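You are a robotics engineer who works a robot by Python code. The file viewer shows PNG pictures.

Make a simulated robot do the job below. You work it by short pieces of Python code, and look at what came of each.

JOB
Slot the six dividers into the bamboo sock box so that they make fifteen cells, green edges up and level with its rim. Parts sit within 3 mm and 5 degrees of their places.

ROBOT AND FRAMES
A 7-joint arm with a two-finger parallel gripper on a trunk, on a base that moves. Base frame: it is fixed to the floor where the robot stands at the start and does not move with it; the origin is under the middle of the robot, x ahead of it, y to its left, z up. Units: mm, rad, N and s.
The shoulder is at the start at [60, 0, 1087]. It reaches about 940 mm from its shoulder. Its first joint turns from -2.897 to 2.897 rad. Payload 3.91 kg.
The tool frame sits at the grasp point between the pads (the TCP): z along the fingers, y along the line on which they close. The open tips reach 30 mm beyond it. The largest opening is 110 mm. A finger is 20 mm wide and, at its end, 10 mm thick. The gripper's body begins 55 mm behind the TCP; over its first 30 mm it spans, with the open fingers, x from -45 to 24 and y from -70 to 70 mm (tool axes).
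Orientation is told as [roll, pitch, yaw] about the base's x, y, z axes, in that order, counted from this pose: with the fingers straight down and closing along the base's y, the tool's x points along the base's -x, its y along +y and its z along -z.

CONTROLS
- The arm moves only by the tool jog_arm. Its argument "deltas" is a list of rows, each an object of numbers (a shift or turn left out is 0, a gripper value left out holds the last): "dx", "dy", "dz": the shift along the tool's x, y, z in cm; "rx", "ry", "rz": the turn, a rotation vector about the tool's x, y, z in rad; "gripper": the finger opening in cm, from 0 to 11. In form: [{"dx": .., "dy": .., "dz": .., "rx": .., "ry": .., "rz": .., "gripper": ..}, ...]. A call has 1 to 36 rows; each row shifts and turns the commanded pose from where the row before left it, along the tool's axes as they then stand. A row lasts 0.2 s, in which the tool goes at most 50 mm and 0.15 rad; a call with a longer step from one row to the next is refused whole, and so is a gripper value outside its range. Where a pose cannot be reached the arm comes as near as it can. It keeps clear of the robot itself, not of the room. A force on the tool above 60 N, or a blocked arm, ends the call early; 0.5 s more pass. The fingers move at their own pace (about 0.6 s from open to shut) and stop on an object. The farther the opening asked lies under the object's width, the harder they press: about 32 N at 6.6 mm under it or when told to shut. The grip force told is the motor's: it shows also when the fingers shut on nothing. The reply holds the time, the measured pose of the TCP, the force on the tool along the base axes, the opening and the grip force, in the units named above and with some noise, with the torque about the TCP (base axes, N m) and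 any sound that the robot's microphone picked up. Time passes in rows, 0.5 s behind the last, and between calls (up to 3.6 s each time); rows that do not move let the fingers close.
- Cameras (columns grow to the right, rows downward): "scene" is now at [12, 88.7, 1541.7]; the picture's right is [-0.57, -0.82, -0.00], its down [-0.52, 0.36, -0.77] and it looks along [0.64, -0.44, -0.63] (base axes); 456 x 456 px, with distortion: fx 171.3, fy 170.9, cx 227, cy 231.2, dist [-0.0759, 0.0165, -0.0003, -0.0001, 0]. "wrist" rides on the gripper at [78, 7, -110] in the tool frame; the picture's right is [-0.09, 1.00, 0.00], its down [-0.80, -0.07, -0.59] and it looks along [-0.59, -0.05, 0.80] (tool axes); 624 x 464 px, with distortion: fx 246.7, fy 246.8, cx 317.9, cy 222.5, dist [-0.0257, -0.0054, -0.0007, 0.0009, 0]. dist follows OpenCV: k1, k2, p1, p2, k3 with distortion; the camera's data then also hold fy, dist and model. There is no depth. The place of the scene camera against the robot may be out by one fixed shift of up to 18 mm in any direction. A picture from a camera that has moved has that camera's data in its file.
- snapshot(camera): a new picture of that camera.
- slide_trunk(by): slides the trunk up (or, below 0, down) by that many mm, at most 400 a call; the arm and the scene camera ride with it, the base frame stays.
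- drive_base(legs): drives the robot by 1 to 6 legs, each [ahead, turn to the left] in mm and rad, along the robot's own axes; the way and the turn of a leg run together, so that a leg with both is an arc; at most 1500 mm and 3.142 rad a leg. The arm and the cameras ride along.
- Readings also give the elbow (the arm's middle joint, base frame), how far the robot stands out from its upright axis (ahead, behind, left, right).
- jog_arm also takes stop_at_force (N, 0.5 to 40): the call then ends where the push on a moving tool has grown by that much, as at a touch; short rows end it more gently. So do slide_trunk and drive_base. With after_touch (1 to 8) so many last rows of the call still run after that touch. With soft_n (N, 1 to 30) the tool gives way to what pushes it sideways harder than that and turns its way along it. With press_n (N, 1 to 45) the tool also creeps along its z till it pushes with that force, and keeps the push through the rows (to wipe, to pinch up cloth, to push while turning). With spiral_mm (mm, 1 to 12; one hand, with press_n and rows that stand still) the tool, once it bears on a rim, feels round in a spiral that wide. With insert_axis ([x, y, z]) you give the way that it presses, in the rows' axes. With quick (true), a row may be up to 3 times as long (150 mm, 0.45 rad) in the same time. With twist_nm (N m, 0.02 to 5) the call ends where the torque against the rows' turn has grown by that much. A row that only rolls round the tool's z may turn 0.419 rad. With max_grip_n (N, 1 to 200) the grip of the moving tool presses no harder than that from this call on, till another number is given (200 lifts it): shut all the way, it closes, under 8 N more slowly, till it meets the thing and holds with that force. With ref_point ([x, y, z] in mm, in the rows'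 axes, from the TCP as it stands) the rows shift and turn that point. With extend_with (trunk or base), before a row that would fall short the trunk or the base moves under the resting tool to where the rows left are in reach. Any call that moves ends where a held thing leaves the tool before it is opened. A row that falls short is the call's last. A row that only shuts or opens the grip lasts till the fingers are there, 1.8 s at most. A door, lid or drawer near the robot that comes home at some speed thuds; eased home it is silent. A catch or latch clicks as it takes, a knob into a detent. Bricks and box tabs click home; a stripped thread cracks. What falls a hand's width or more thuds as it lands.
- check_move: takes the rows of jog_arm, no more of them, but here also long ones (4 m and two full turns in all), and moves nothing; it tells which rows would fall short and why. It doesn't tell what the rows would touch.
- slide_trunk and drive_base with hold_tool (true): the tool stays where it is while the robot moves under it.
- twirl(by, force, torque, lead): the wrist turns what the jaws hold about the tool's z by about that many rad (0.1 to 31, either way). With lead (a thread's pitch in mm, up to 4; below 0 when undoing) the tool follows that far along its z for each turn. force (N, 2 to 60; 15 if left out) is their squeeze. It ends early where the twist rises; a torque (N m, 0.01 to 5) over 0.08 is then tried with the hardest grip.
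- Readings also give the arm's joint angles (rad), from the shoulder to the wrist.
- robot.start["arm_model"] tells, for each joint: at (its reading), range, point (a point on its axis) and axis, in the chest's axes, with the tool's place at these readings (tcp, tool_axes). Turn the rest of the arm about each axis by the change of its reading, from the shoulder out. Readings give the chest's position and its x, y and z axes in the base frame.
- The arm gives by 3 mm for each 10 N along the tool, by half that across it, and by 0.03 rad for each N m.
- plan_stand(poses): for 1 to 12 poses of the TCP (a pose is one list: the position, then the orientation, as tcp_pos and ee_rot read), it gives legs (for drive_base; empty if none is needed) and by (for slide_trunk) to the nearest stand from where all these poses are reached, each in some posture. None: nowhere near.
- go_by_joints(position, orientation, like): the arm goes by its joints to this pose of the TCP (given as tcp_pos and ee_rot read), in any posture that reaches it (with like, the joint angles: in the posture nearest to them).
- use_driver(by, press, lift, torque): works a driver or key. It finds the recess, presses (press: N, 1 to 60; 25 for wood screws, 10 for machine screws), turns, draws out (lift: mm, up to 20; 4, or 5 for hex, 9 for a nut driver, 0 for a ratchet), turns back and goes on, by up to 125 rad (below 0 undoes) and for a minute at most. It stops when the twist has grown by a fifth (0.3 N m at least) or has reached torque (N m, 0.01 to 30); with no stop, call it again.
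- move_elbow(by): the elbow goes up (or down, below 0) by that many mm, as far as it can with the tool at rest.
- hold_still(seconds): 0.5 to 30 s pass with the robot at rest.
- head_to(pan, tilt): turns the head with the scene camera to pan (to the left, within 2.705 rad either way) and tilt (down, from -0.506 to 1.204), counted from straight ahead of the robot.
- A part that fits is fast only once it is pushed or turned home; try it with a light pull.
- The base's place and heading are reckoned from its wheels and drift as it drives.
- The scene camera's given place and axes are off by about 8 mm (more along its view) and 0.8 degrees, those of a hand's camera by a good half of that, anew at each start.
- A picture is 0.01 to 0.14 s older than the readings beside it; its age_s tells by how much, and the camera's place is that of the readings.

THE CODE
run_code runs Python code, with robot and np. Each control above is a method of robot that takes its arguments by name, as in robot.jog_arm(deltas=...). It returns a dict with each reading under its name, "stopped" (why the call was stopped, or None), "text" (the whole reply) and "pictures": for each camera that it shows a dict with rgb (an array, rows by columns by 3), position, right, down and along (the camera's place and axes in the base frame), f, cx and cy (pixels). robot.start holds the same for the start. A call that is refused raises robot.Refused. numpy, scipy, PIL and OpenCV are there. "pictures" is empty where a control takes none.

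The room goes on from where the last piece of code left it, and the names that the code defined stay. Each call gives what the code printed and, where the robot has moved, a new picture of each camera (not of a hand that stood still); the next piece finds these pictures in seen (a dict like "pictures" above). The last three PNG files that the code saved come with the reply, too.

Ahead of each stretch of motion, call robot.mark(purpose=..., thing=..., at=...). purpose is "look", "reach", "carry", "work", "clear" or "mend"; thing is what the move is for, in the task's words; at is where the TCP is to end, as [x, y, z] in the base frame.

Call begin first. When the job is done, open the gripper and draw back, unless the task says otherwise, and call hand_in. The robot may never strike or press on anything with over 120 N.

Request:
begin()

```text
The code runs in /workdir/runs/start0.
t: 0.0
tcp_pos: [268.9, -295.3, 1067.0]
ee_rot: [0.001, -0.001, 0.001]
contact_force: [0.3, -0.3, 0.2]
moment: [0.01, 0.03, 0.0]
opening: 110.2
grip_force: 0.2
joint angles: [-0.899, -0.538, -1.55, 2.178, -0.625, 1.068, -0.314]
elbow: [-34.2, -172.5, 1415.4]
trunk travel left (down, up): [-532.0, 78.0]
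robot x, y, heading: [-0.5, -2.3, 0.005]
stands out: [320.0, 250.0, 258.0, 366.0]
chest position: [0.1, 0.2, 1088.4]
chest axes: [[1.0, 0.0, 0.0], [0.0, 1.0, 0.0001], [0.0, -0.0001, 1.0]]
head pan, tilt: [-0.606, 0.684]
at 0 s; pictures: scene, wrist
```

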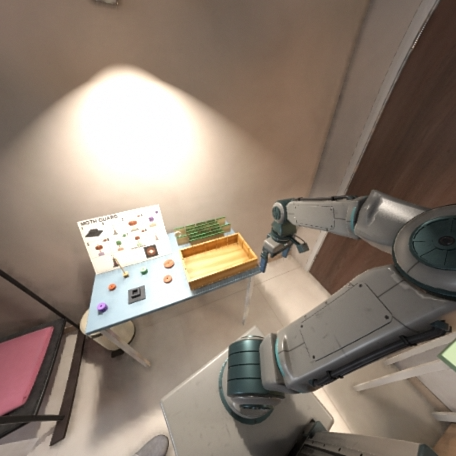

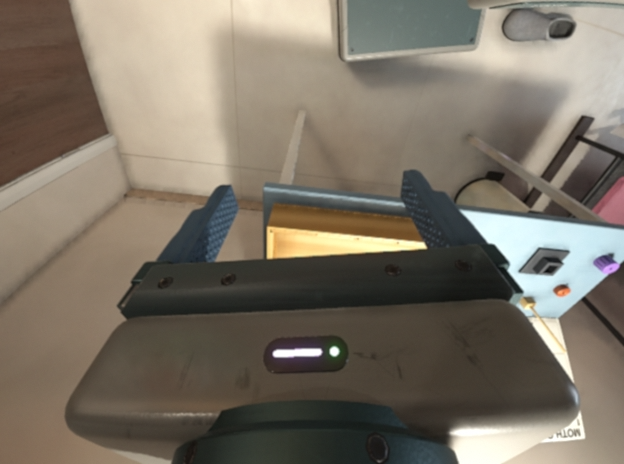

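```python
import cv2, PIL.Image as I
print({k:v for k,v in robot.start.items() if k not in('pictures','text')})
P=robot.start['pictures']
for k,v in P.items(): print(k,{a:b for a,b in v.items() if a!='rgb'})
def crop(p,x0,y0,x1,y1,s,name):
    im=I.fromarray(p['rgb'] if isinstance(p,dict) else p).crop((x0,y0,x1,y1)).resize((int((x1-x0)*s),int((y1-y0)*s)),I.BICUBIC); im.save(name)
crop(P['scene'],160,200,280,300,8,'a.png')
crop(P['scene'],60,190,200,340,6,'b.png')
import os;print(os.getcwd())
```

```text
{'stopped': None, 't': 0.0, 'tcp_pos': [268.9, -295.3, 1067.0], 'ee_rot': [0.001, -0.001, 0.001], 'contact_force': [0.3, -0.3, 0.2], 'moment': [0.01, 0.03, 0.0], 'opening': 110.2, 'grip_force': 0.2, 'joint angles': [-0.899, -0.538, -1.55, 2.178, -0.625, 1.068, -0.314], 'elbow': [-34.2, -172.5, 1415.4], 'trunk travel left (down, up)': [-532.0, 78.0], 'robot x, y, heading': [-0.5, -2.3, 0.005], 'stands out': [320.0, 250.0, 258.0, 366.0], 'chest position': [0.1, 0.2, 1088.4], 'chest axes': [[1.0, 0.0, 0.0], [0.0, 1.0, 0.0001], [0.0, -0.0001, 1.0]], 'head pan, tilt': [-0.606, 0.684], 'arm_model': {'at': [-0.8985, -0.53756, -1.55003, 2.17747, -0.62413, 1.06832, -0.31398], 'range': [[-2.86234, 2.86234], [-1.46608, 2.05949], [-2.56563, 2.56563], [0.03491, 2.56563], [-2.86234, 2.86234], [-2.00713, 2.00713], [-3.00197, 3.00197]], 'point': [[60.0, 0.0, -159.9], [60.0, 0.1, 0.1], [23.7, -45.6, 98.0], [-31.2, -175.2, 326.9], [69.4, -231.2, 299.9], [267.8, -295.8, 185.5], [267.8, -295.9, 115.5]], 'axis': [[0.0, -0.0001, -1.0], [-0.7824, 0.6227, 0.0], [-0.3188, -0.4006, 0.859], [0.5185, 0.6849, 0.5119], [0.8336, -0.2717, -0.4809], [0.3095, 0.9509, -0.0006], [0.0005, -0.0008, -1.0]], 'slides': [False, False, False, False, False, False, False], 'tcp': [267.9, -296.0, -19.5], 'tool_axes':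 [[-1.0, 0.0006, -0.0005], [0.0006, 1.0, -0.0008], [0.0005, -0.0008, -1.0]]}}
scene {'position': array([  12. ,   88.7, 1541.7]), 'right': array([-5.688e-01, -8.225e-01, -1.000e-04]), 'down': array([-0.5199,  0.3596, -0.7749]), 'along': array([ 0.6374, -0.4407, -0.6321]), 'f': 171.3, 'cx': 227.0, 'cy': 231.2, 'fy': 170.9, 'dist': array([-0.0759,  0.0165, -0.0003, -0.0001,  0.    ]), 'model': 'radial', 'age_s': 0.117}
wrist {'position': array([ 189.8, -288.1, 1176.9]), 'right': array([ 8.790e-02,  9.962e-01, -4.000e-04]), 'down': array([ 0.8009, -0.0704,  0.5947]), 'along': array([ 0.5923, -0.0526, -0.804 ]), 'f': 246.7, 'cx': 317.9, 'cy': 222.5, 'fy': 246.8, 'dist': array([-0.0257, -0.0054, -0.0007,  0.0009,  0.    ]), 'model': 'radial', 'age_s': 0.089}
/workdir/runs/start0
at 0 s; pictures: a.png, b.png
```

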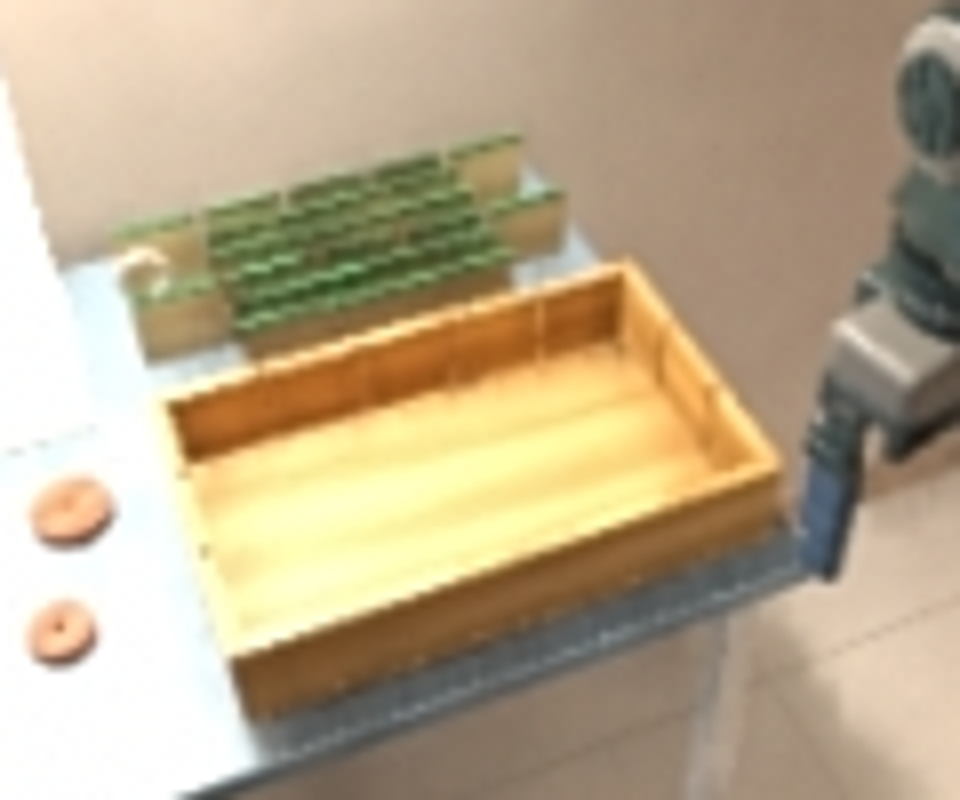

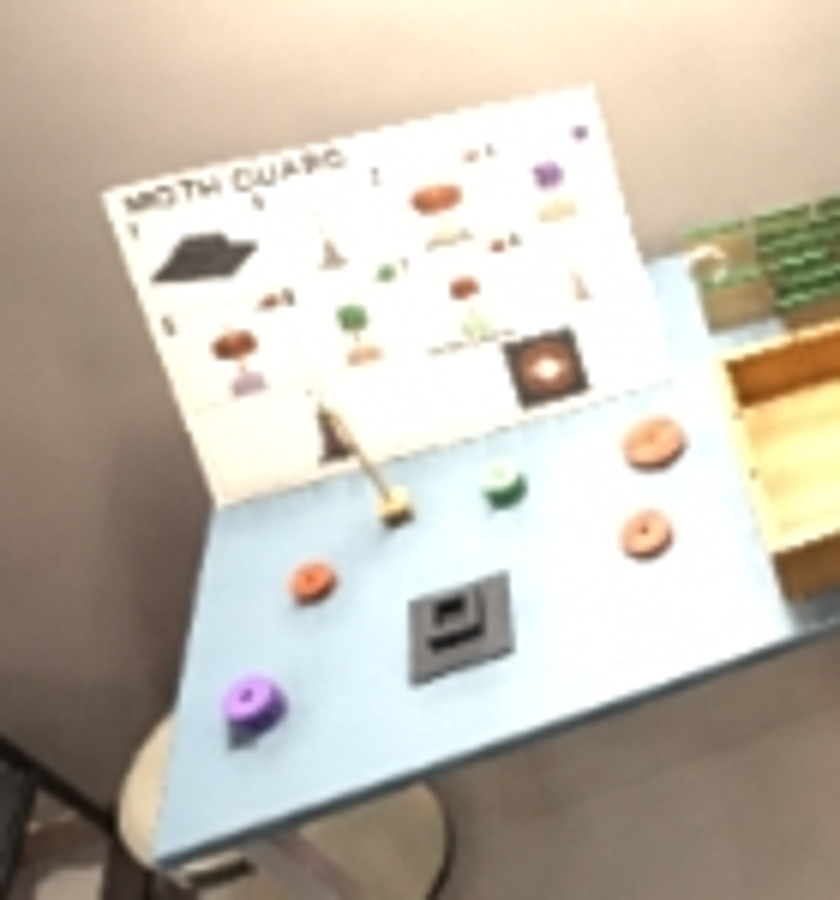

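```python
def Kd(c): return np.array([[c['f'],0,c['cx']],[0,c.get('fy',c['f']),c['cy']],[0,0,1.]]), np.array(c.get('dist',np.zeros(5)),float)
def Rc(c): return np.array([c['right'],c['down'],c['along']],float)
def ray(c,uv):
    K,d=Kd(c)
    n=cv2.undistortPointsIter(np.array([[uv]],float),K,d,None,None,(3,100,1e-9))[0,0]
    v=Rc(c).T@np.array([n[0],n[1],1.]); return np.array(c['position'],float), v/np.linalg.norm(v)
def onz(c,uv,z):
    o,v=ray(c,uv); return o+v*(z-o[2])/v[2]
def proj(c,X):
    K,d=Kd(c); X=np.atleast_2d(np.array(X,float)); Y=(X-np.array(c['position']))@Rc(c).T
    return cv2.projectPoints(Y,np.zeros(3),np.zeros(3),K,d)[0][:,0]
def tri(obs):
    A=np.zeros((3,3));b=np.zeros(3);rs=[]
    for c,uv in obs:
        o,v=ray(c,uv);M=np.eye(3)-np.outer(v,v);A+=M;b+=M@o;rs.append((o,M))
    X=np.linalg.solve(A,b);return X,[round(float(np.linalg.norm(M@(X-o))),1) for o,M in rs]
np.set_printoptions(precision=2,suppress=True,linewidth=160)
S0=P['scene'];W0=P['wrist']
X,e=tri([(S0,(257.1,257.7)),(W0,(266.5,226.5))]);print(X,e)
z=X[2]
for n,uv in dict(nr=(780,465),nl=(228,657),fl=(152,397),fr=(632,258),L1a=(112,235),L1b=(525,137),L2a=(130,300),L2b=(565,192),s1a=(235,327),s1b=(510,250)).items():
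    print(n,onz(S0,(160+uv[0]/8-.5,200+uv[1]/8-.5),z))
crop(W0,240,160,480,280,4,'a.png')
```

```text
[ 427.38 -393.99  855.72] [0.2, 0.2]
nr [ 428.28 -394.04  855.72]
nl [499.33 -25.9  855.72]
fl [727.48 -72.95 855.72]
fr [ 657.91 -446.14  855.72]
L1a [ 920.93 -117.55  855.72]
L1b [ 845.86 -471.71  855.72]
L2a [835.88 -99.47 855.72]
L2b [ 759.17 -453.38  855.72]
s1a [ 761.72 -153.11  855.72]
s1b [ 721.03 -372.55  855.72]
at 0 s; pictures: a.png
```

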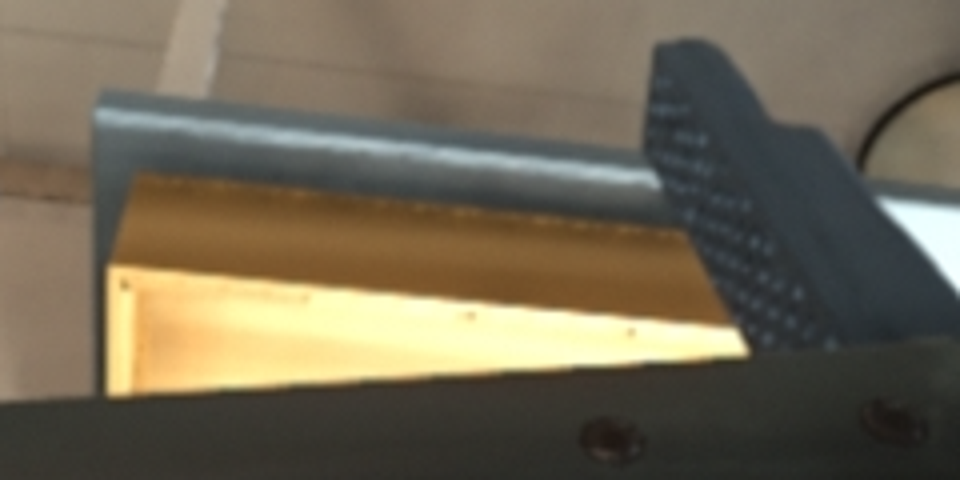

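```python
print(tri([(S0,(255,327)),(W0,(343,58))]))
def snap(cam,n=1):
    L=[robot.snapshot(camera=cam)['pictures'][cam] for i in range(n)]
    c=dict(L[-1]); c['rgbf']=np.mean([l['rgb'].astype(float) for l in L],0); c['rgb']=c['rgbf'].round().astype(np.uint8)
    for k in('position','right','down','along'): c[k]=np.mean([l[k] for l in L],0)
    c['sd']=np.std([l['position'] for l in L],0)
    return c
S1=snap('scene',6);print(S1['position'],S1['sd'])
crop(S1,168,208,240,256,14,'a.png')
y=np.pi/2-0.2
print(robot.plan_stand(poses=[[883,-295,860,0,0,y],[883,-295,980,0,0,y],[540,-228,860,0,0,y],[600,-130,860,0,0,-0.2],[555,-340,860,0,0,-.2]]))
print(onz(W0,(264,183),785),onz(W0,(274,204),785),onz(W0,(620,228),785), tri([(S0,(160+785/8,200+520/8)),(W0,(273.5,203.5))]))
```

```text
(array([ 222.62, -239.77,  592.79]), [3.4, 3.4])
[  12.    88.7 1541.7] [0. 0. 0.]
{'stopped': None, 'text': 'legs: [[0.0, -0.166], [456.2, 0.0], [0.0, 0.166]]\nby: -300.0', 'legs': [[0.0, -0.166], [456.2, 0.0], [0.0, 0.166]], 'by': -300.0, 'pictures': {}}
[ 383.57 -401.19  785.  ] [ 428.37 -391.94  785.  ] [550.12 325.49 785.  ] (array([ 400.03, -380.55,  831.01]), [0.6, 0.6])
at 0 s; pictures: scene, wrist, a.png
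```

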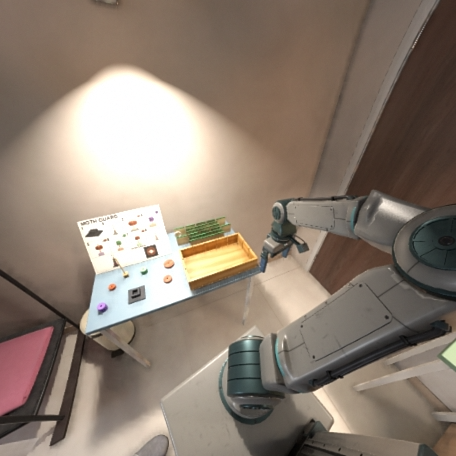

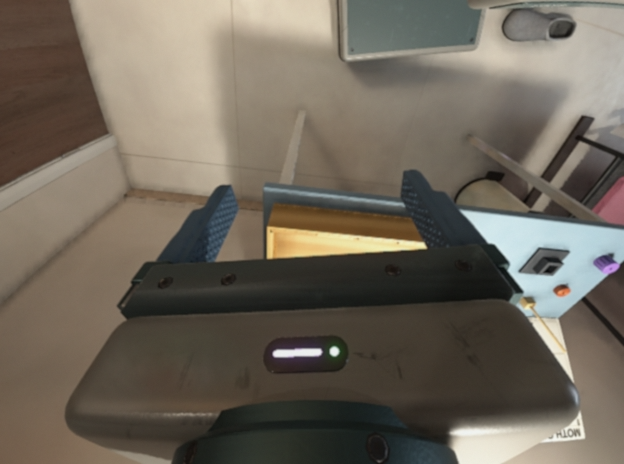

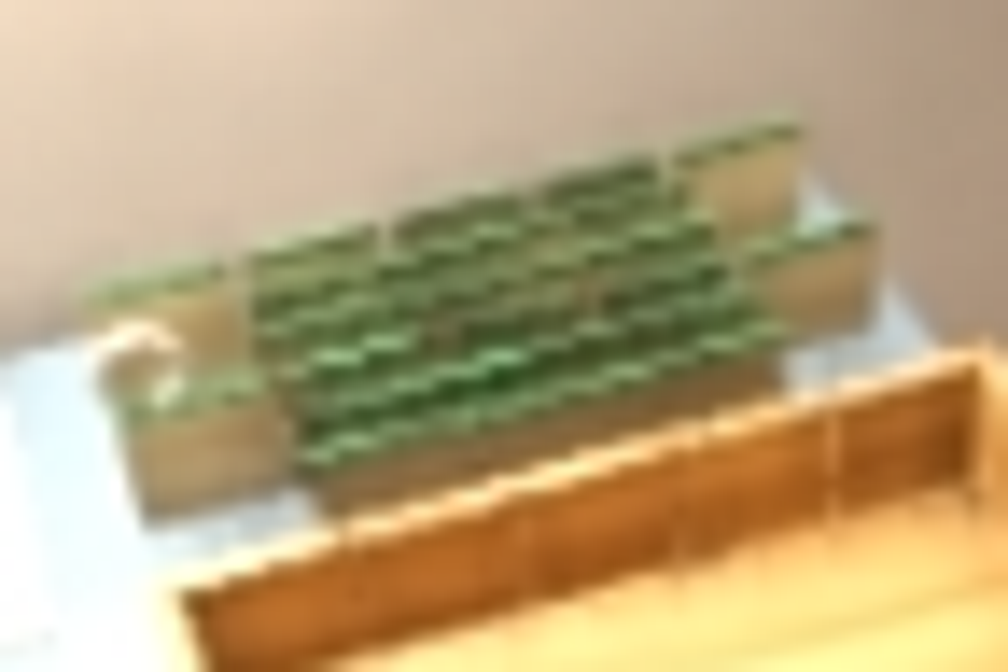

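```python
from scipy.spatial.transform import Rotation as Ro
from scipy.optimize import least_squares
AM=robot.start['arm_model']
R0=np.diag([-1.,1,-1])
def Rof(rpy): return Ro.from_euler('xyz',rpy).as_matrix()@R0
def fk(q,pts=False):
    R=np.eye(3);t=np.zeros(3);J=[]
    for i in range(7):
        p=np.array(AM['point'][i]);a=np.array(AM['axis'][i]);a=a/np.linalg.norm(a)
        J.append(R@p+t)
        r=Ro.from_rotvec(a*(q[i]-AM['at'][i])).as_matrix()
        t=R@(p-r@p)+t;R=R@r
    o=(R@np.array(AM['tcp'])+t,R@np.array(AM['tool_axes']).T)
    return (o+(np.array(J),)) if pts else o
rg=np.array(AM['range'])
def ik(p,R,q0):
    def f(q):
        a,B=fk(q);return np.r_[(a-p),300*Ro.from_matrix(B@R.T).as_rotvec(),0.5*(q-q0)]
    s=least_squares(f,np.clip(q0,rg[:,0]+.01,rg[:,1]-.01),bounds=(rg[:,0],rg[:,1]));return s.x,np.linalg.norm(s.fun[:6])
q0=np.array(AM['at'])
for d,th in[(230,-.2),(260,-0.2),(260,-.3),(280,-.4)]:
    b=np.array([d*np.sin(th)/th,d*(1-np.cos(th))/th,1088]);Rb=Ro.from_euler('z',th).as_matrix()
    print(d,th,b)
    for ps in[[883,-295,860,0,0,y],[883,-295,980,0,0,y],[540,-228,860,0,0,y],[540,-228,960,0,0,y],[600,-130,860,0,0,-0.2],[555,-340,860,0,0,-.2]]:
        q,e=ik(Rb.T@(np.array(ps[:3])-b),Rb.T@Rof(ps[3:]),q0);print('  ',q,round(e,1))
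for z in (300,450,590): print(onz(S0,(255,327),z),onz(S0,(162,400),z),onz(W0,(345,56),z),onz(W0,(476,44),z))
print(onz(S0,(246,325),0),onz(S0,(149,366),0),onz(W0,(302,110),0),onz(W0,(466,138),0))
```

```text
230 -0.2 [ 228.47  -22.92 1088.  ]
   [-2.43 -1.35 -2.01  1.17 -1.18  1.27 -1.22] 0.0
   [-2.42 -1.2  -1.92  1.13 -1.08  1.43 -1.26] 0.0
   [-1.68 -1.04 -1.94  2.45 -1.47  0.94 -0.72] 0.0
   [-1.5  -0.83 -1.65  2.43 -1.08  0.99 -0.96] 0.0
   [-2.06 -1.01 -1.97  2.43 -1.44  0.9   1.18] 0.0
   [-1.65 -0.98 -2.09  2.18 -1.26  0.86  0.41] 0.0
260 -0.2 [ 258.27  -25.91 1088.  ]
   [-2.35 -1.31 -2.01  1.33 -1.19  1.23 -1.16] 0.0
   [-2.33 -1.16 -1.91  1.29 -1.07  1.39 -1.21] 0.0
   [-1.6  -1.03 -1.93  2.53 -1.51  0.93 -0.71] 0.0
   [-1.4  -0.82 -1.6   2.5  -1.08  0.97 -0.98] 0.0
   [-1.99 -1.03 -1.94  2.51 -1.51  0.93  1.24] 0.0
   [-1.57 -0.96 -2.08  2.25 -1.3   0.84  0.41] 0.0
260 -0.3 [ 256.12  -38.71 1088.  ]
   [-2.47 -1.31 -2.    1.35 -1.2   1.23 -1.12] 0.0
   [-2.45 -1.15 -1.9   1.31 -1.08  1.39 -1.17] 0.0
   [-1.74 -1.05 -1.92  2.55 -1.53  0.95 -0.63] 0.0
   [-1.53 -0.8  -1.59  2.53 -1.07  0.95 -0.92] 0.0
   [-2.15 -1.05 -1.92  2.52 -1.51  0.96  1.31] 0.0
   [-1.68 -0.97 -2.05  2.28 -1.33  0.85  0.48] 0.0
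280 -0.4 [ 272.59  -55.26 1088.  ]
   [-2.55 -1.29 -1.99  1.45 -1.22  1.2  -1.04] 0.0
   [-2.52 -1.13 -1.88  1.42 -1.08  1.36 -1.1 ] 0.0
   [-1.97 -0.86 -2.07  2.57 -1.45  0.74 -0.63] 17.1
   [-1.64 -0.95 -1.49  2.57 -1.13  1.11 -0.79] 8.9
   [-2.29 -1.06 -1.91  2.57 -1.54  0.97  1.41] 2.8
   [-1.74 -0.98 -2.01  2.37 -1.39  0.87  0.57] 0.0
[ 291.74 -339.58  300.  ] [281.88 325.57 300.  ] [ 229.82 -211.4   300.  ] [228.2  173.33 300.  ]
[ 257.95 -287.84  450.  ] [249.27 296.95 450.  ] [ 222.97 -224.52  450.  ] [221.63  94.4  450.  ]
[ 226.41 -239.55  590.  ] [218.85 270.25 590.  ] [ 216.58 -236.77  590.  ] [215.5   20.73 590.  ]
[ 416.99 -390.65    0.  ] [586.37 398.35   0.  ] [ 430.03 -381.13    0.  ] [618.93 383.9    0.  ]
at 0 s; pictures: none, as the robot has not moved
```

```python
robot.mark(purpose="reach",thing="long divider",at=[499,-295,1067])
r=robot.drive_base(legs=[[230,0]]);print(r['text'])
S2=snap('scene',4);W2=snap('wrist',4)
crop(W2,180,30,624,280,3,'a.png')
```

```text
t: 2.1
tcp_pos: [496.3, -295.5, 1068.3]
ee_rot: [0.001, -0.001, 0.001]
contact_force: [-0.5, 0.0, -0.8]
moment: [0.02, -0.03, 0.03]
opening: 110.2
grip_force: 0.2
joint angles: [-0.899, -0.538, -1.55, 2.178, -0.625, 1.068, -0.314]
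elbow: [196.2, -172.8, 1413.0]
trunk travel left (down, up): [-532.0, 78.0]
robot x, y, heading: [228.7, 1.8, -0.001]
stands out: [320.0, 250.0, 258.0, 366.0]
chest position: [227.4, 1.0, 1087.7]
chest axes: [[1.0, 0.0004, 0.0002], [-0.0004, 1.0, 0.0], [-0.0002, 0.0, 1.0]]
head pan, tilt: [-0.606, 0.684]
at 2 s; pictures: scene, wrist, a.png
```

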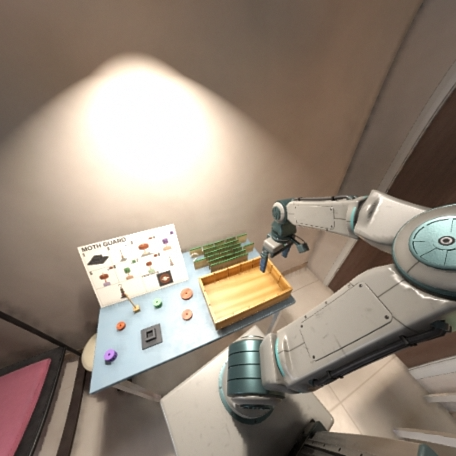

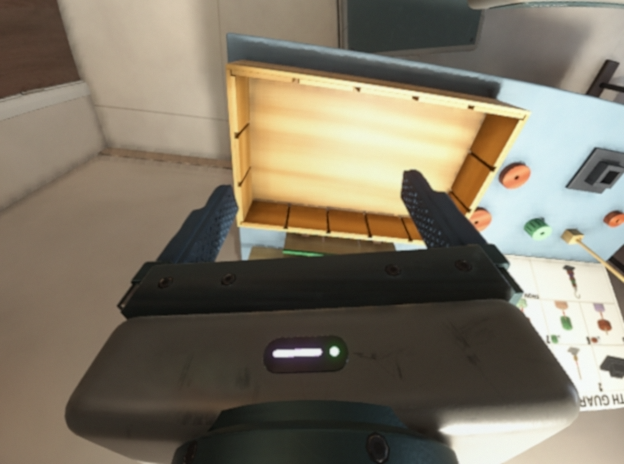

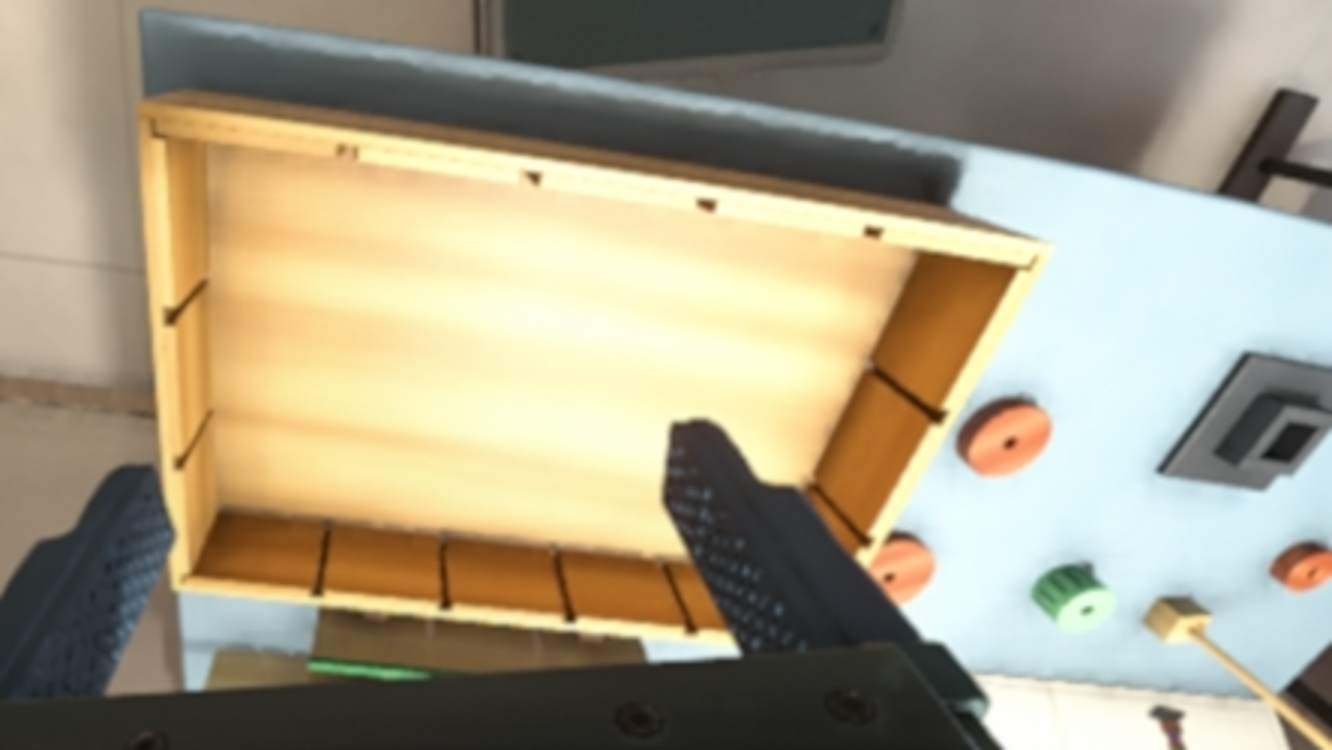

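```python
crop(S2,178,222,268,287,11,'a.png')
crop(W2,220,50,380,245,6,'b.png')
crop(W2,380,80,540,250,6,'c.png')
f=lambda u,v:(180+u/3-.5,30+v/3-.5)
print(tri([(W0,(266.5,226)),(W2,f(138,102))]))
for z in(850,856):
  for n,uv in dict(nr=(138,102),nl=(1053,242),fr=(175,590),n1=(348,151),n2=(533,177),n3=(707,205),n4=(873,232),r1=(169,315),r2=(178,464),l1=(938,415),l2=(868,541),f1=(317,593),f2=(446,606),f3=(571,618),f4=(692,630),s1=(309,665)).items(): print(n,onz(W2,f(*uv),z))
```

```text
(array([ 427.22, -393.66,  854.1 ]), [0.5, 0.5])
nr [ 427.33 -394.42  850.  ]
nl [507.54 -28.09 850.  ]
fr [ 654.39 -444.31  850.  ]
n1 [ 451.28 -317.89  850.  ]
n2 [ 466.77 -246.52  850.  ]
n3 [ 482.73 -176.58  850.  ]
n4 [ 498.32 -106.33  850.  ]
r1 [ 506.37 -404.71  850.  ]
r2 [ 577.92 -420.8   850.  ]
l1 [584.02 -53.03 850.  ]
l2 [655.12 -67.49 850.  ]
f1 [ 663.45 -365.65  850.  ]
f2 [ 679.05 -294.64  850.  ]
f3 [ 694.16 -224.04  850.  ]
f4 [ 709.57 -153.63  850.  ]
s1 [ 717.01 -379.65  850.  ]
nr [ 427.17 -392.47  856.  ]
nl [505.9  -32.87 856.  ]
fr [ 650.06 -441.45  856.  ]
n1 [ 450.67 -317.35  856.  ]
n2 [ 465.88 -247.29  856.  ]
n3 [ 481.55 -178.63  856.  ]
n4 [ 496.85 -109.68  856.  ]
r1 [ 504.75 -402.58  856.  ]
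r2 [ 574.99 -418.37  856.  ]
l1 [580.98 -57.35 856.  ]
l2 [650.77 -71.55 856.  ]
f1 [ 658.96 -364.23  856.  ]
f2 [ 674.26 -294.53  856.  ]
f3 [ 689.1  -225.22  856.  ]
f4 [ 704.23 -156.1   856.  ]
s1 [ 711.53 -377.97  856.  ]
at 2 s; pictures: a.png, b.png, c.png
```

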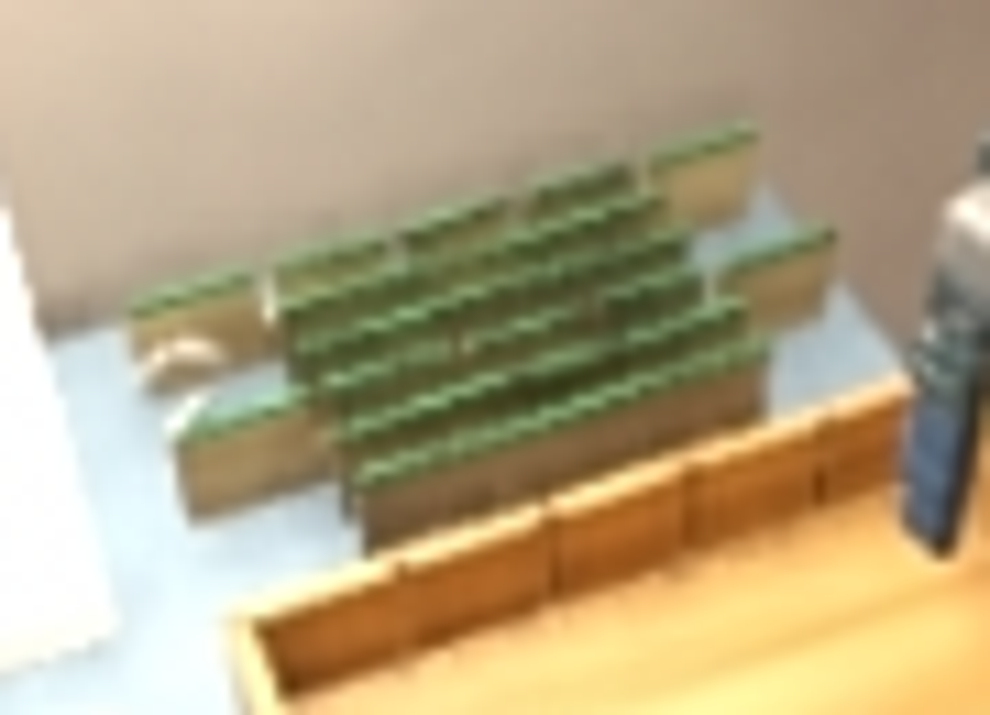

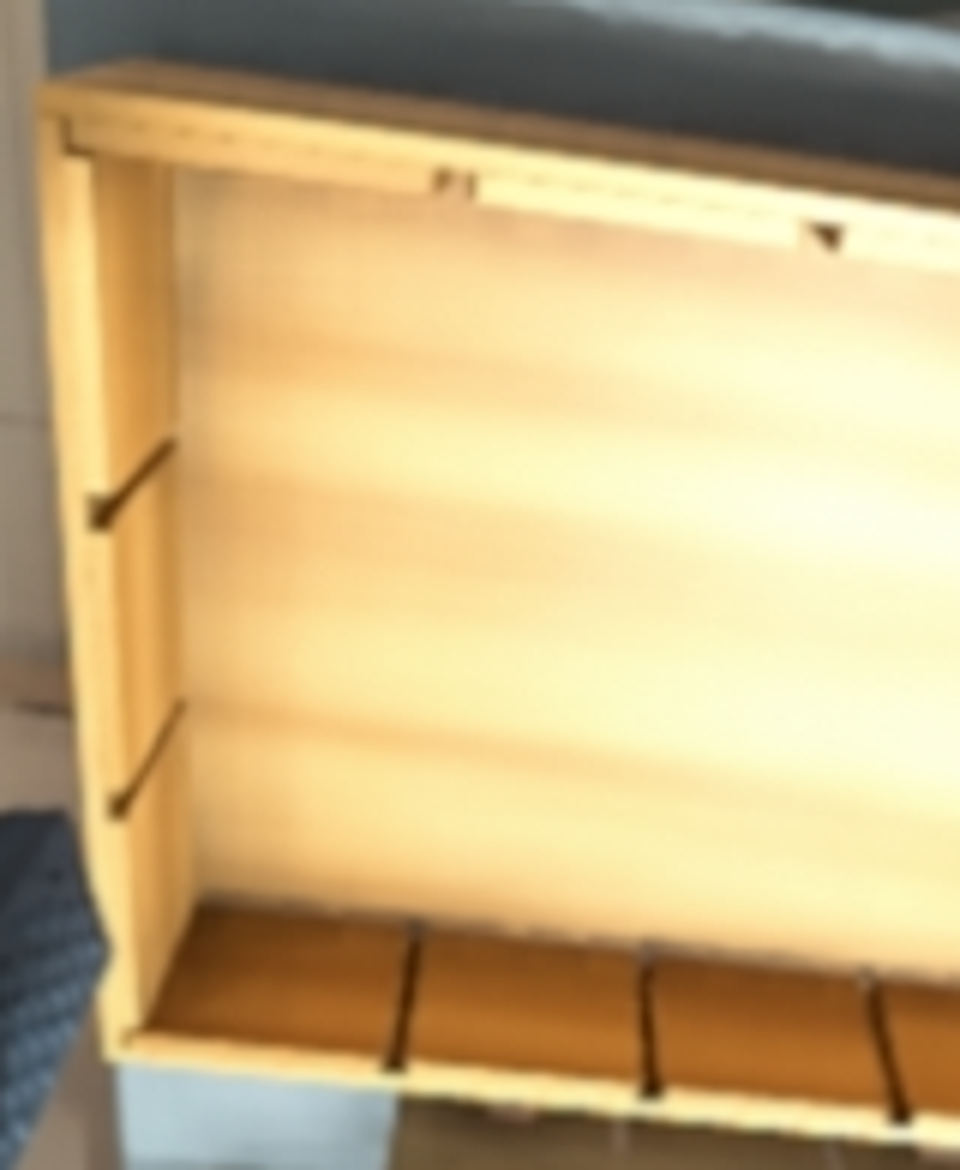

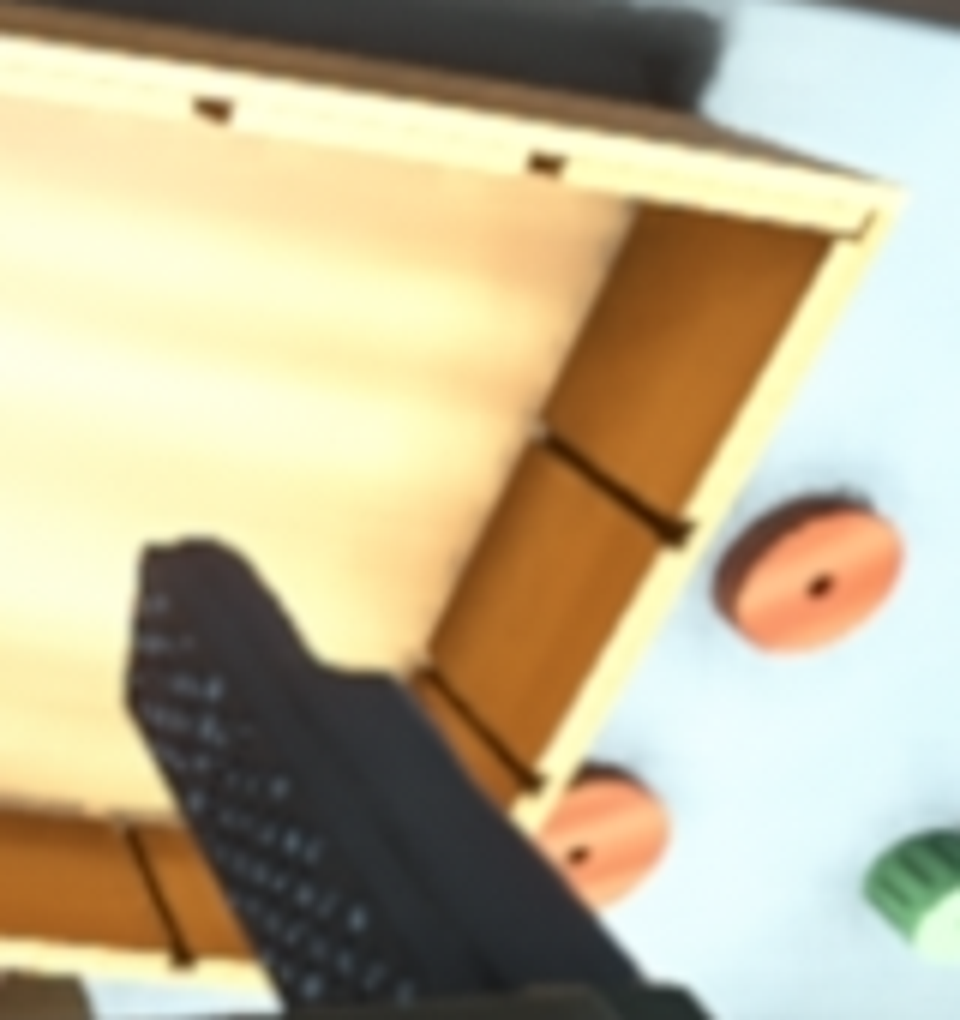

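```python
def state(n=4):
    L=[robot.snapshot(camera='wrist') for i in range(n)]
    return L
t=robot.snapshot(camera='wrist');print(t.keys()); print(t['text'])
last=r
def pose(r): return np.array(r['tcp_pos'],float),Rof(r['ee_rot'])
def rows_from(poses,p,R,grips=None):
    rows=[]
    for i,(p1,R1) in enumerate(poses):
        d=R.T@(p1-p)/10;w=Ro.from_matrix(R.T@R1).as_rotvec()
        row=dict(zip(('dx','dy','dz','rx','ry','rz'),map(float,np.r_[d,w])))
        if grips is not None and grips[i] is not None: row['gripper']=float(grips[i])
        rows.append(row);p,R=p1,R1
    return rows
def line(p,R,p1,R1,step=42,ang=0.13,nmin=1):
    w=Ro.from_matrix(R1@R.T).as_rotvec()
    n=max(nmin,int(np.ceil(max(np.linalg.norm(p1-p)/step,np.linalg.norm(w)/ang))))
    return [(p+(p1-p)*s,Ro.from_rotvec(w*s).as_matrix()@R) for s in np.arange(1,n+1)/n]
def brief(r): print({k:r.get(k) for k in('stopped','t','tcp_pos','ee_rot','contact_force','moment','opening','grip_force','joint angles')})
p,R=pose(last)
tgt=np.array([630,-310,1045.]);Rt=Rof([0,0,0.65])
ps=line(p,R,tgt,Rt)
rows=rows_from(ps,p,R)
print(robot.check_move(deltas=rows_from(ps+line(tgt,Rt,np.array([790,-275,960.]),Rof([0,0,1.355]))+[(np.array([790,-275,860.]),Rof([0,0,1.355])),(np.array([880,-295,860.]),Rof([0,0,1.355])),(np.array([880,-295,960.]),Rof([0,0,1.355])),(np.array([545,-229,860.]),Rof([0,0,1.355]))],p,R))['text'])
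robot.mark(purpose="reach",thing="long divider",at=[790,-275,865])
last=robot.jog_arm(deltas=rows);print(last['text'])
cmd=(tgt,Rt)
W3=snap('wrist',4);print(W3['sd'])
crop(W3,100,0,624,280,2.5,'a.png')
```

```text
dict_keys(['stopped', 'text', 'taken', 'pictures'])
taken
every row is in reach
t: 3.6
tcp_pos: [630.9, -309.3, 1042.8]
ee_rot: [0.005, -0.001, 0.651]
contact_force: [1.0, -0.4, -0.2]
moment: [-0.03, 0.0, 0.0]
opening: 110.2
grip_force: 0.0
joint angles: [-1.464, -0.789, -1.775, 1.887, -0.834, 1.21, -0.667]
elbow: [294.4, -275.6, 1353.1]
joints allow a turn about the tool's z of: [4.014, -2.618]
trunk travel left (down, up): [-532.0, 78.0]
robot x, y, heading: [228.8, 1.8, -0.001]
stands out: [456.0, 250.0, 258.0, 375.0]
chest position: [227.6, 1.1, 1087.7]
chest axes: [[1.0, 0.0006, 0.0001], [-0.0006, 1.0, -0.0001], [-0.0001, 0.0001, 1.0]]
head pan, tilt: [-0.606, 0.684]
[0. 0. 0.]
at 4 s; pictures: scene, wrist, a.png
```

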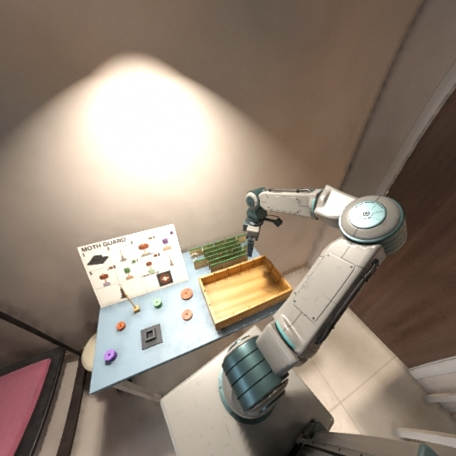

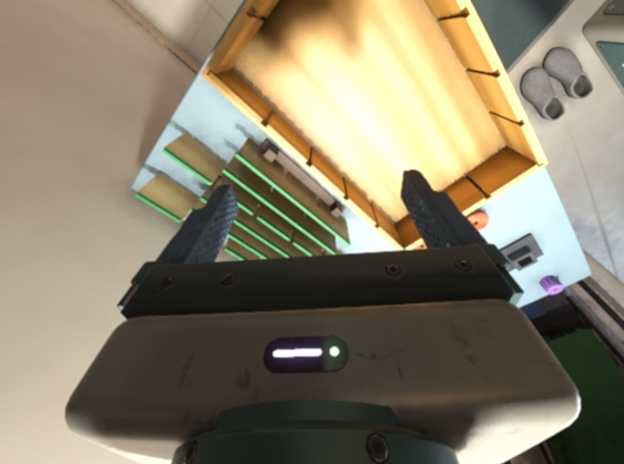

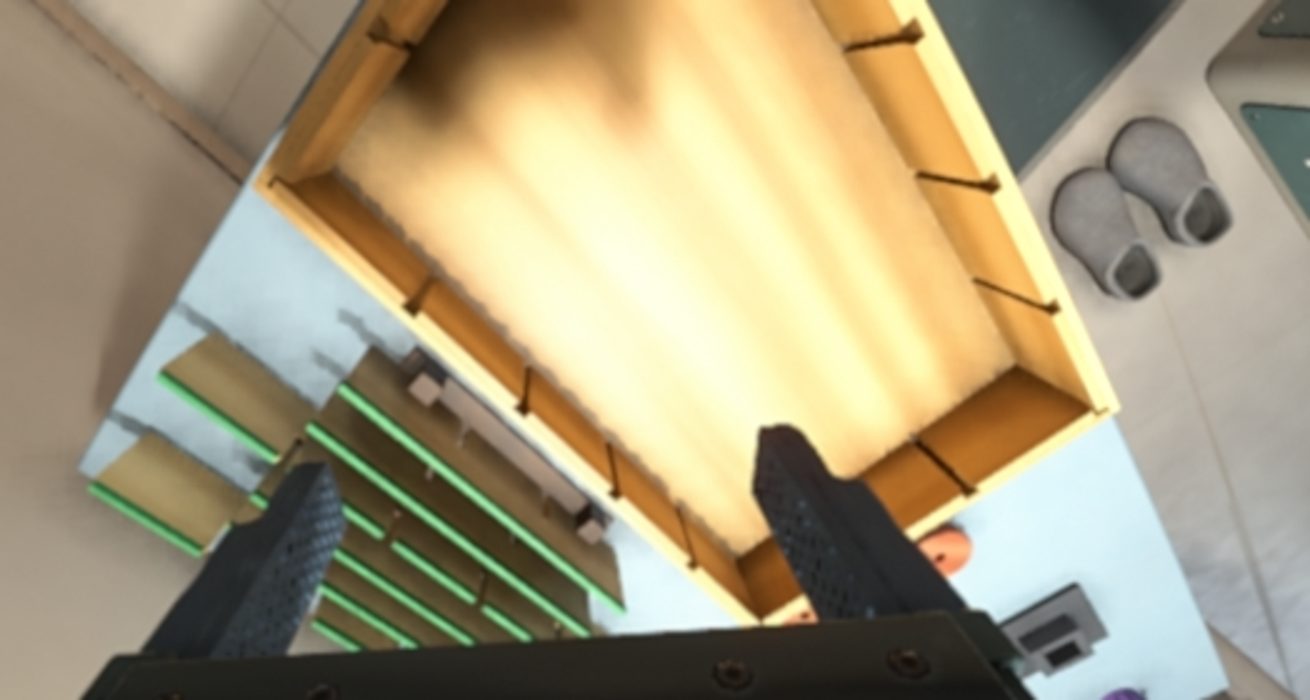

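```python
r3=last
S3=snap('scene',4)
g=lambda u,v:(100+u/2.5-.5,v/2.5-.5)
s=lambda u,v:(178+u/11-.5,222+v/11-.5)
print('s1 r',tri([(W3,g(341,388)),(W2,f(309,665))]))
print('fr',tri([(W3,g(254,186)),(W2,f(175,590))]))
print('nl',tri([(W3,g(1121,411)),(W2,f(1053,242))]))
print('l1',tri([(W3,g(969,490)),(W2,f(938,415))]))
print('L1r',tri([(W3,g(160,374)),(S2,s(836,233))]))
print('L2r',tri([(W3,g(90,486)),(S2,s(757,130))]))
print('s1l',tri([(W3,g(624,610)),(S2,s(357,480))]))
for uv in [(341,388),(624,610),(308,427),(160,374),(388,541),(479,606),(90,486)]: print(onz(W3,g(*uv),855))
crop(W3,125,120,365,265,5,'a.png')
print(W3['position'],Rc(W3))
```

```text
s1 r (array([ 715.88, -377.44,  852.35]), [1.8, 1.8])
fr (array([ 651.01, -440.92,  855.04]), [1.0, 1.0])
nl (array([507.73, -28.59, 853.55]), [2.0, 2.0])
l1 (array([583.05, -54.35, 852.9 ]), [0.7, 0.7])
L1r (array([ 755.86, -455.34,  855.64]), [0.1, 0.1])
L2r (array([ 846.73, -476.59,  853.6 ]), [0.9, 0.9])
s1l (array([ 762.58, -163.24,  847.35]), [0.9, 0.9])
[ 715.44 -375.62  855.  ]
[ 758.7  -167.53  855.  ]
[ 744.56 -382.53  855.  ]
[ 756.39 -455.56  855.  ]
[ 789.31 -317.63  855.  ]
[ 805.18 -247.93  855.  ]
[ 844.17 -475.65  855.  ]
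[ 564.5 -350.6 1153.1] [[-0.53  0.85  0.  ]
 [ 0.68  0.43  0.59]
 [ 0.5   0.32 -0.8 ]]
at 4 s; pictures: a.png
```

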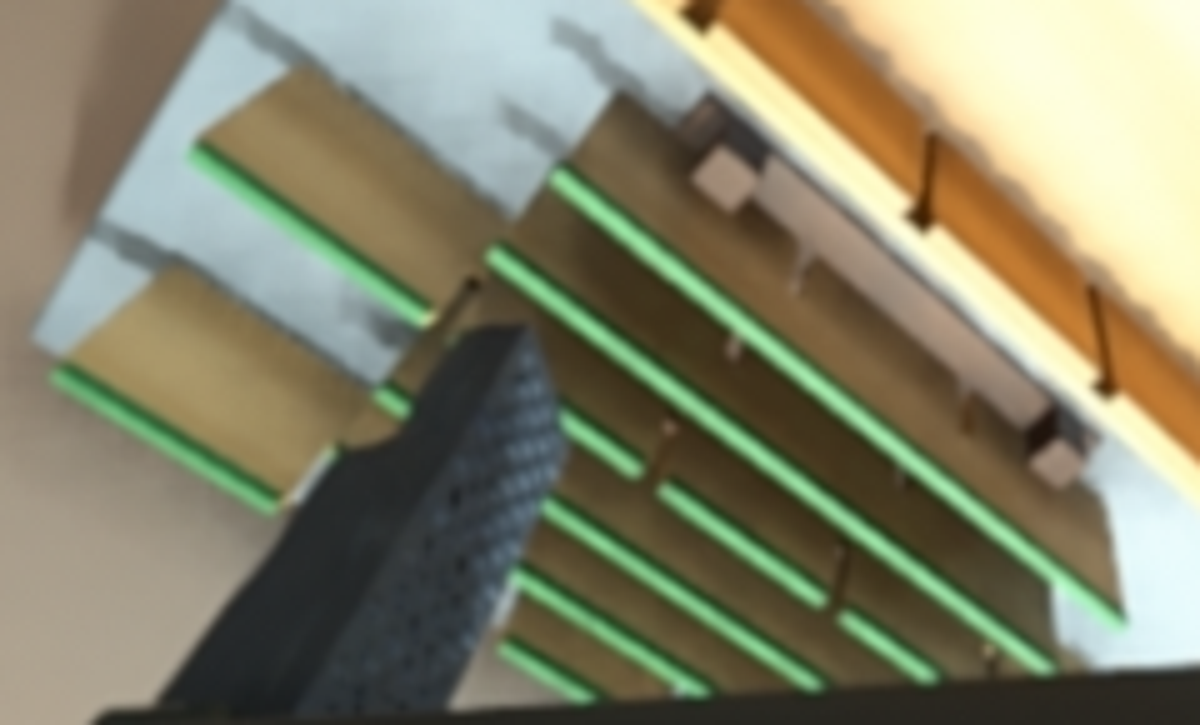

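```python
def go(tgt,rpy,grip=None,step=42,frm=None,**kw):
    global last,cmd
    p,R=frm if frm is not None else pose(last)
    tgt=np.array(tgt,float);Rt=Rof(rpy)
    ps=line(p,R,tgt,Rt,step)
    last=robot.jog_arm(deltas=rows_from(ps,p,R,[grip]*len(ps)),**kw);cmd=(tgt,Rt);brief(last);return last
r4=go([795,-283,965],[0,0,1.355],grip=4.0)
W4=snap('wrist',4)
crop(W4,160,0,624,280,3,'a.png')
```

```text
{'stopped': None, 't': 5.2, 'tcp_pos': [794.3, -279.7, 967.4], 'ee_rot': [0.0, 0.007, 1.351], 'contact_force': [0.4, 1.2, -0.2], 'moment': [0.01, -0.01, -0.03], 'opening': 40.3, 'grip_force': 0.1, 'joint angles': [-1.957, -1.105, -1.902, 1.503, -1.072, 1.311, -1.178]}
at 5 s; pictures: scene, wrist, a.png
```

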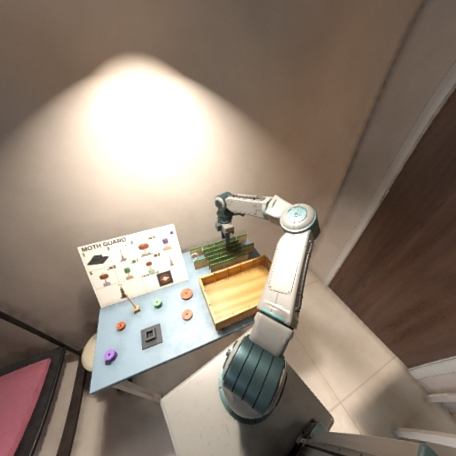

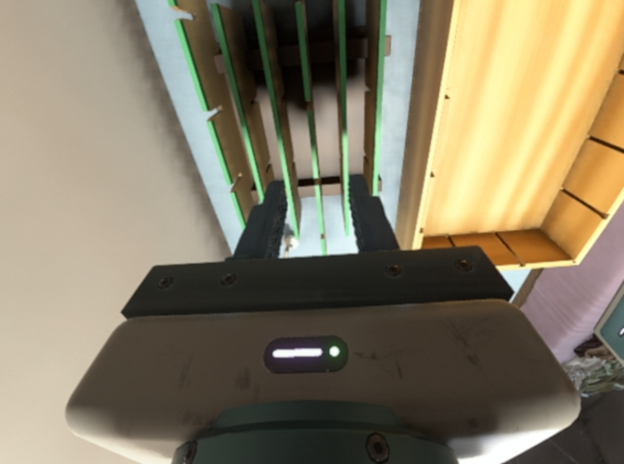

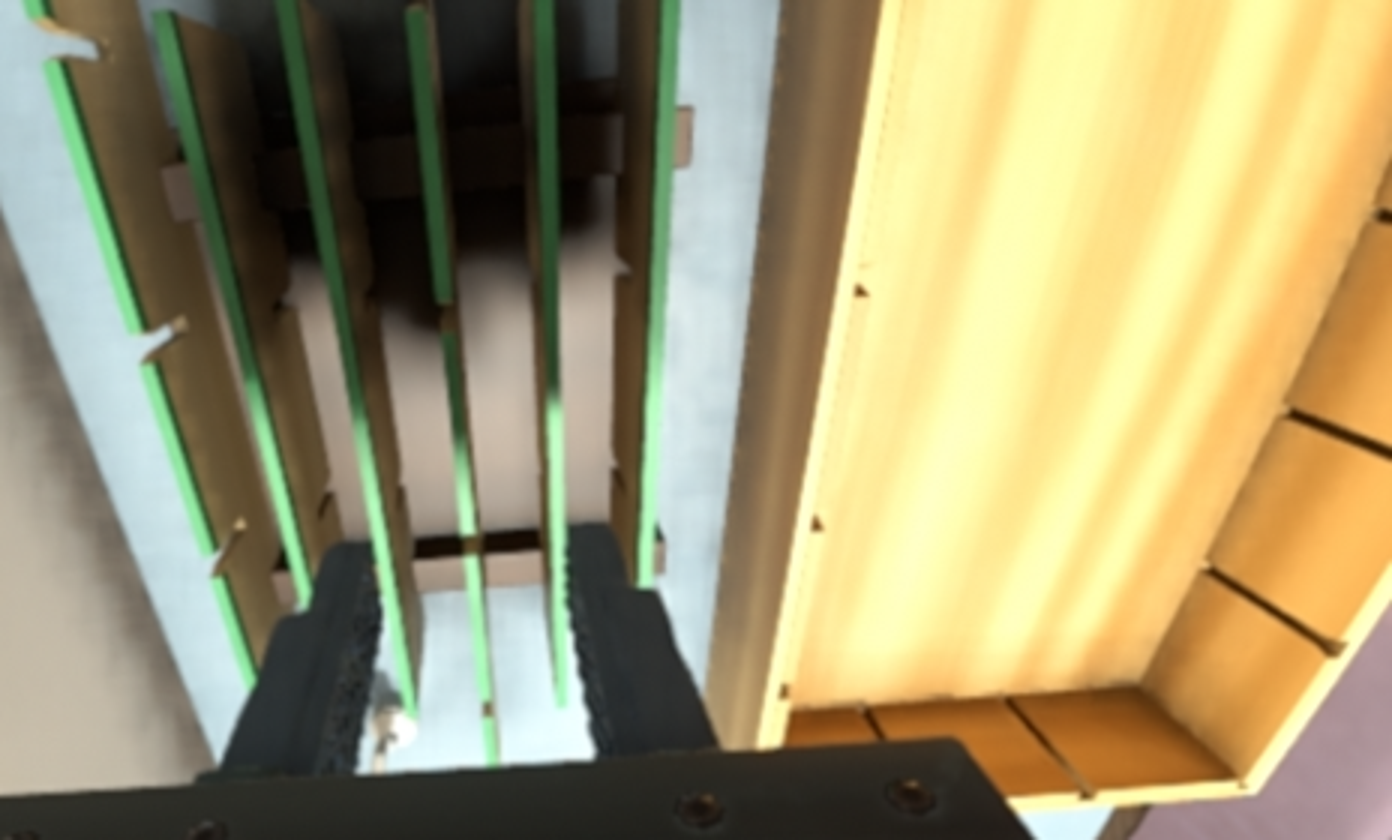

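```python
np.set_printoptions(precision=4,suppress=True,linewidth=160)
for rr,w in[(robot.start,W0),(r3,r3['pictures'].get('wrist')),(r3,W3),(r4,r4['pictures'].get('wrist')),(r4,W4),(r4,seen['wrist'])]:
    if w is None: print('none');continue
    p,R=pose(rr);print(w['position'],R.T@(w['position']-p),Ro.from_matrix(R.T@Rc(w).T).as_rotvec())
crop(W4,250,0,400,140,7,'a.png')
crop(W4,250,130,400,270,7,'b.png')
crop(W4,400,50,624,280,5,'c.png')
```

```text
[ 189.8 -288.1 1176.9] [  78.9828    7.3891 -109.9717] [-0.4799 -0.527   1.5974]
none
[ 564.5 -350.6 1153.1] [  77.7365    7.9358 -110.3395] [-0.4794 -0.526   1.5962]
none
[ 772.2 -354.  1079. ] [  78.1103    5.3686 -111.056 ] [-0.4826 -0.5248  1.5948]
[ 772.2 -354.  1079. ] [  78.1103    5.3686 -111.056 ] [-0.4826 -0.5248  1.5948]
at 5 s; pictures: a.png, b.png, c.png
```

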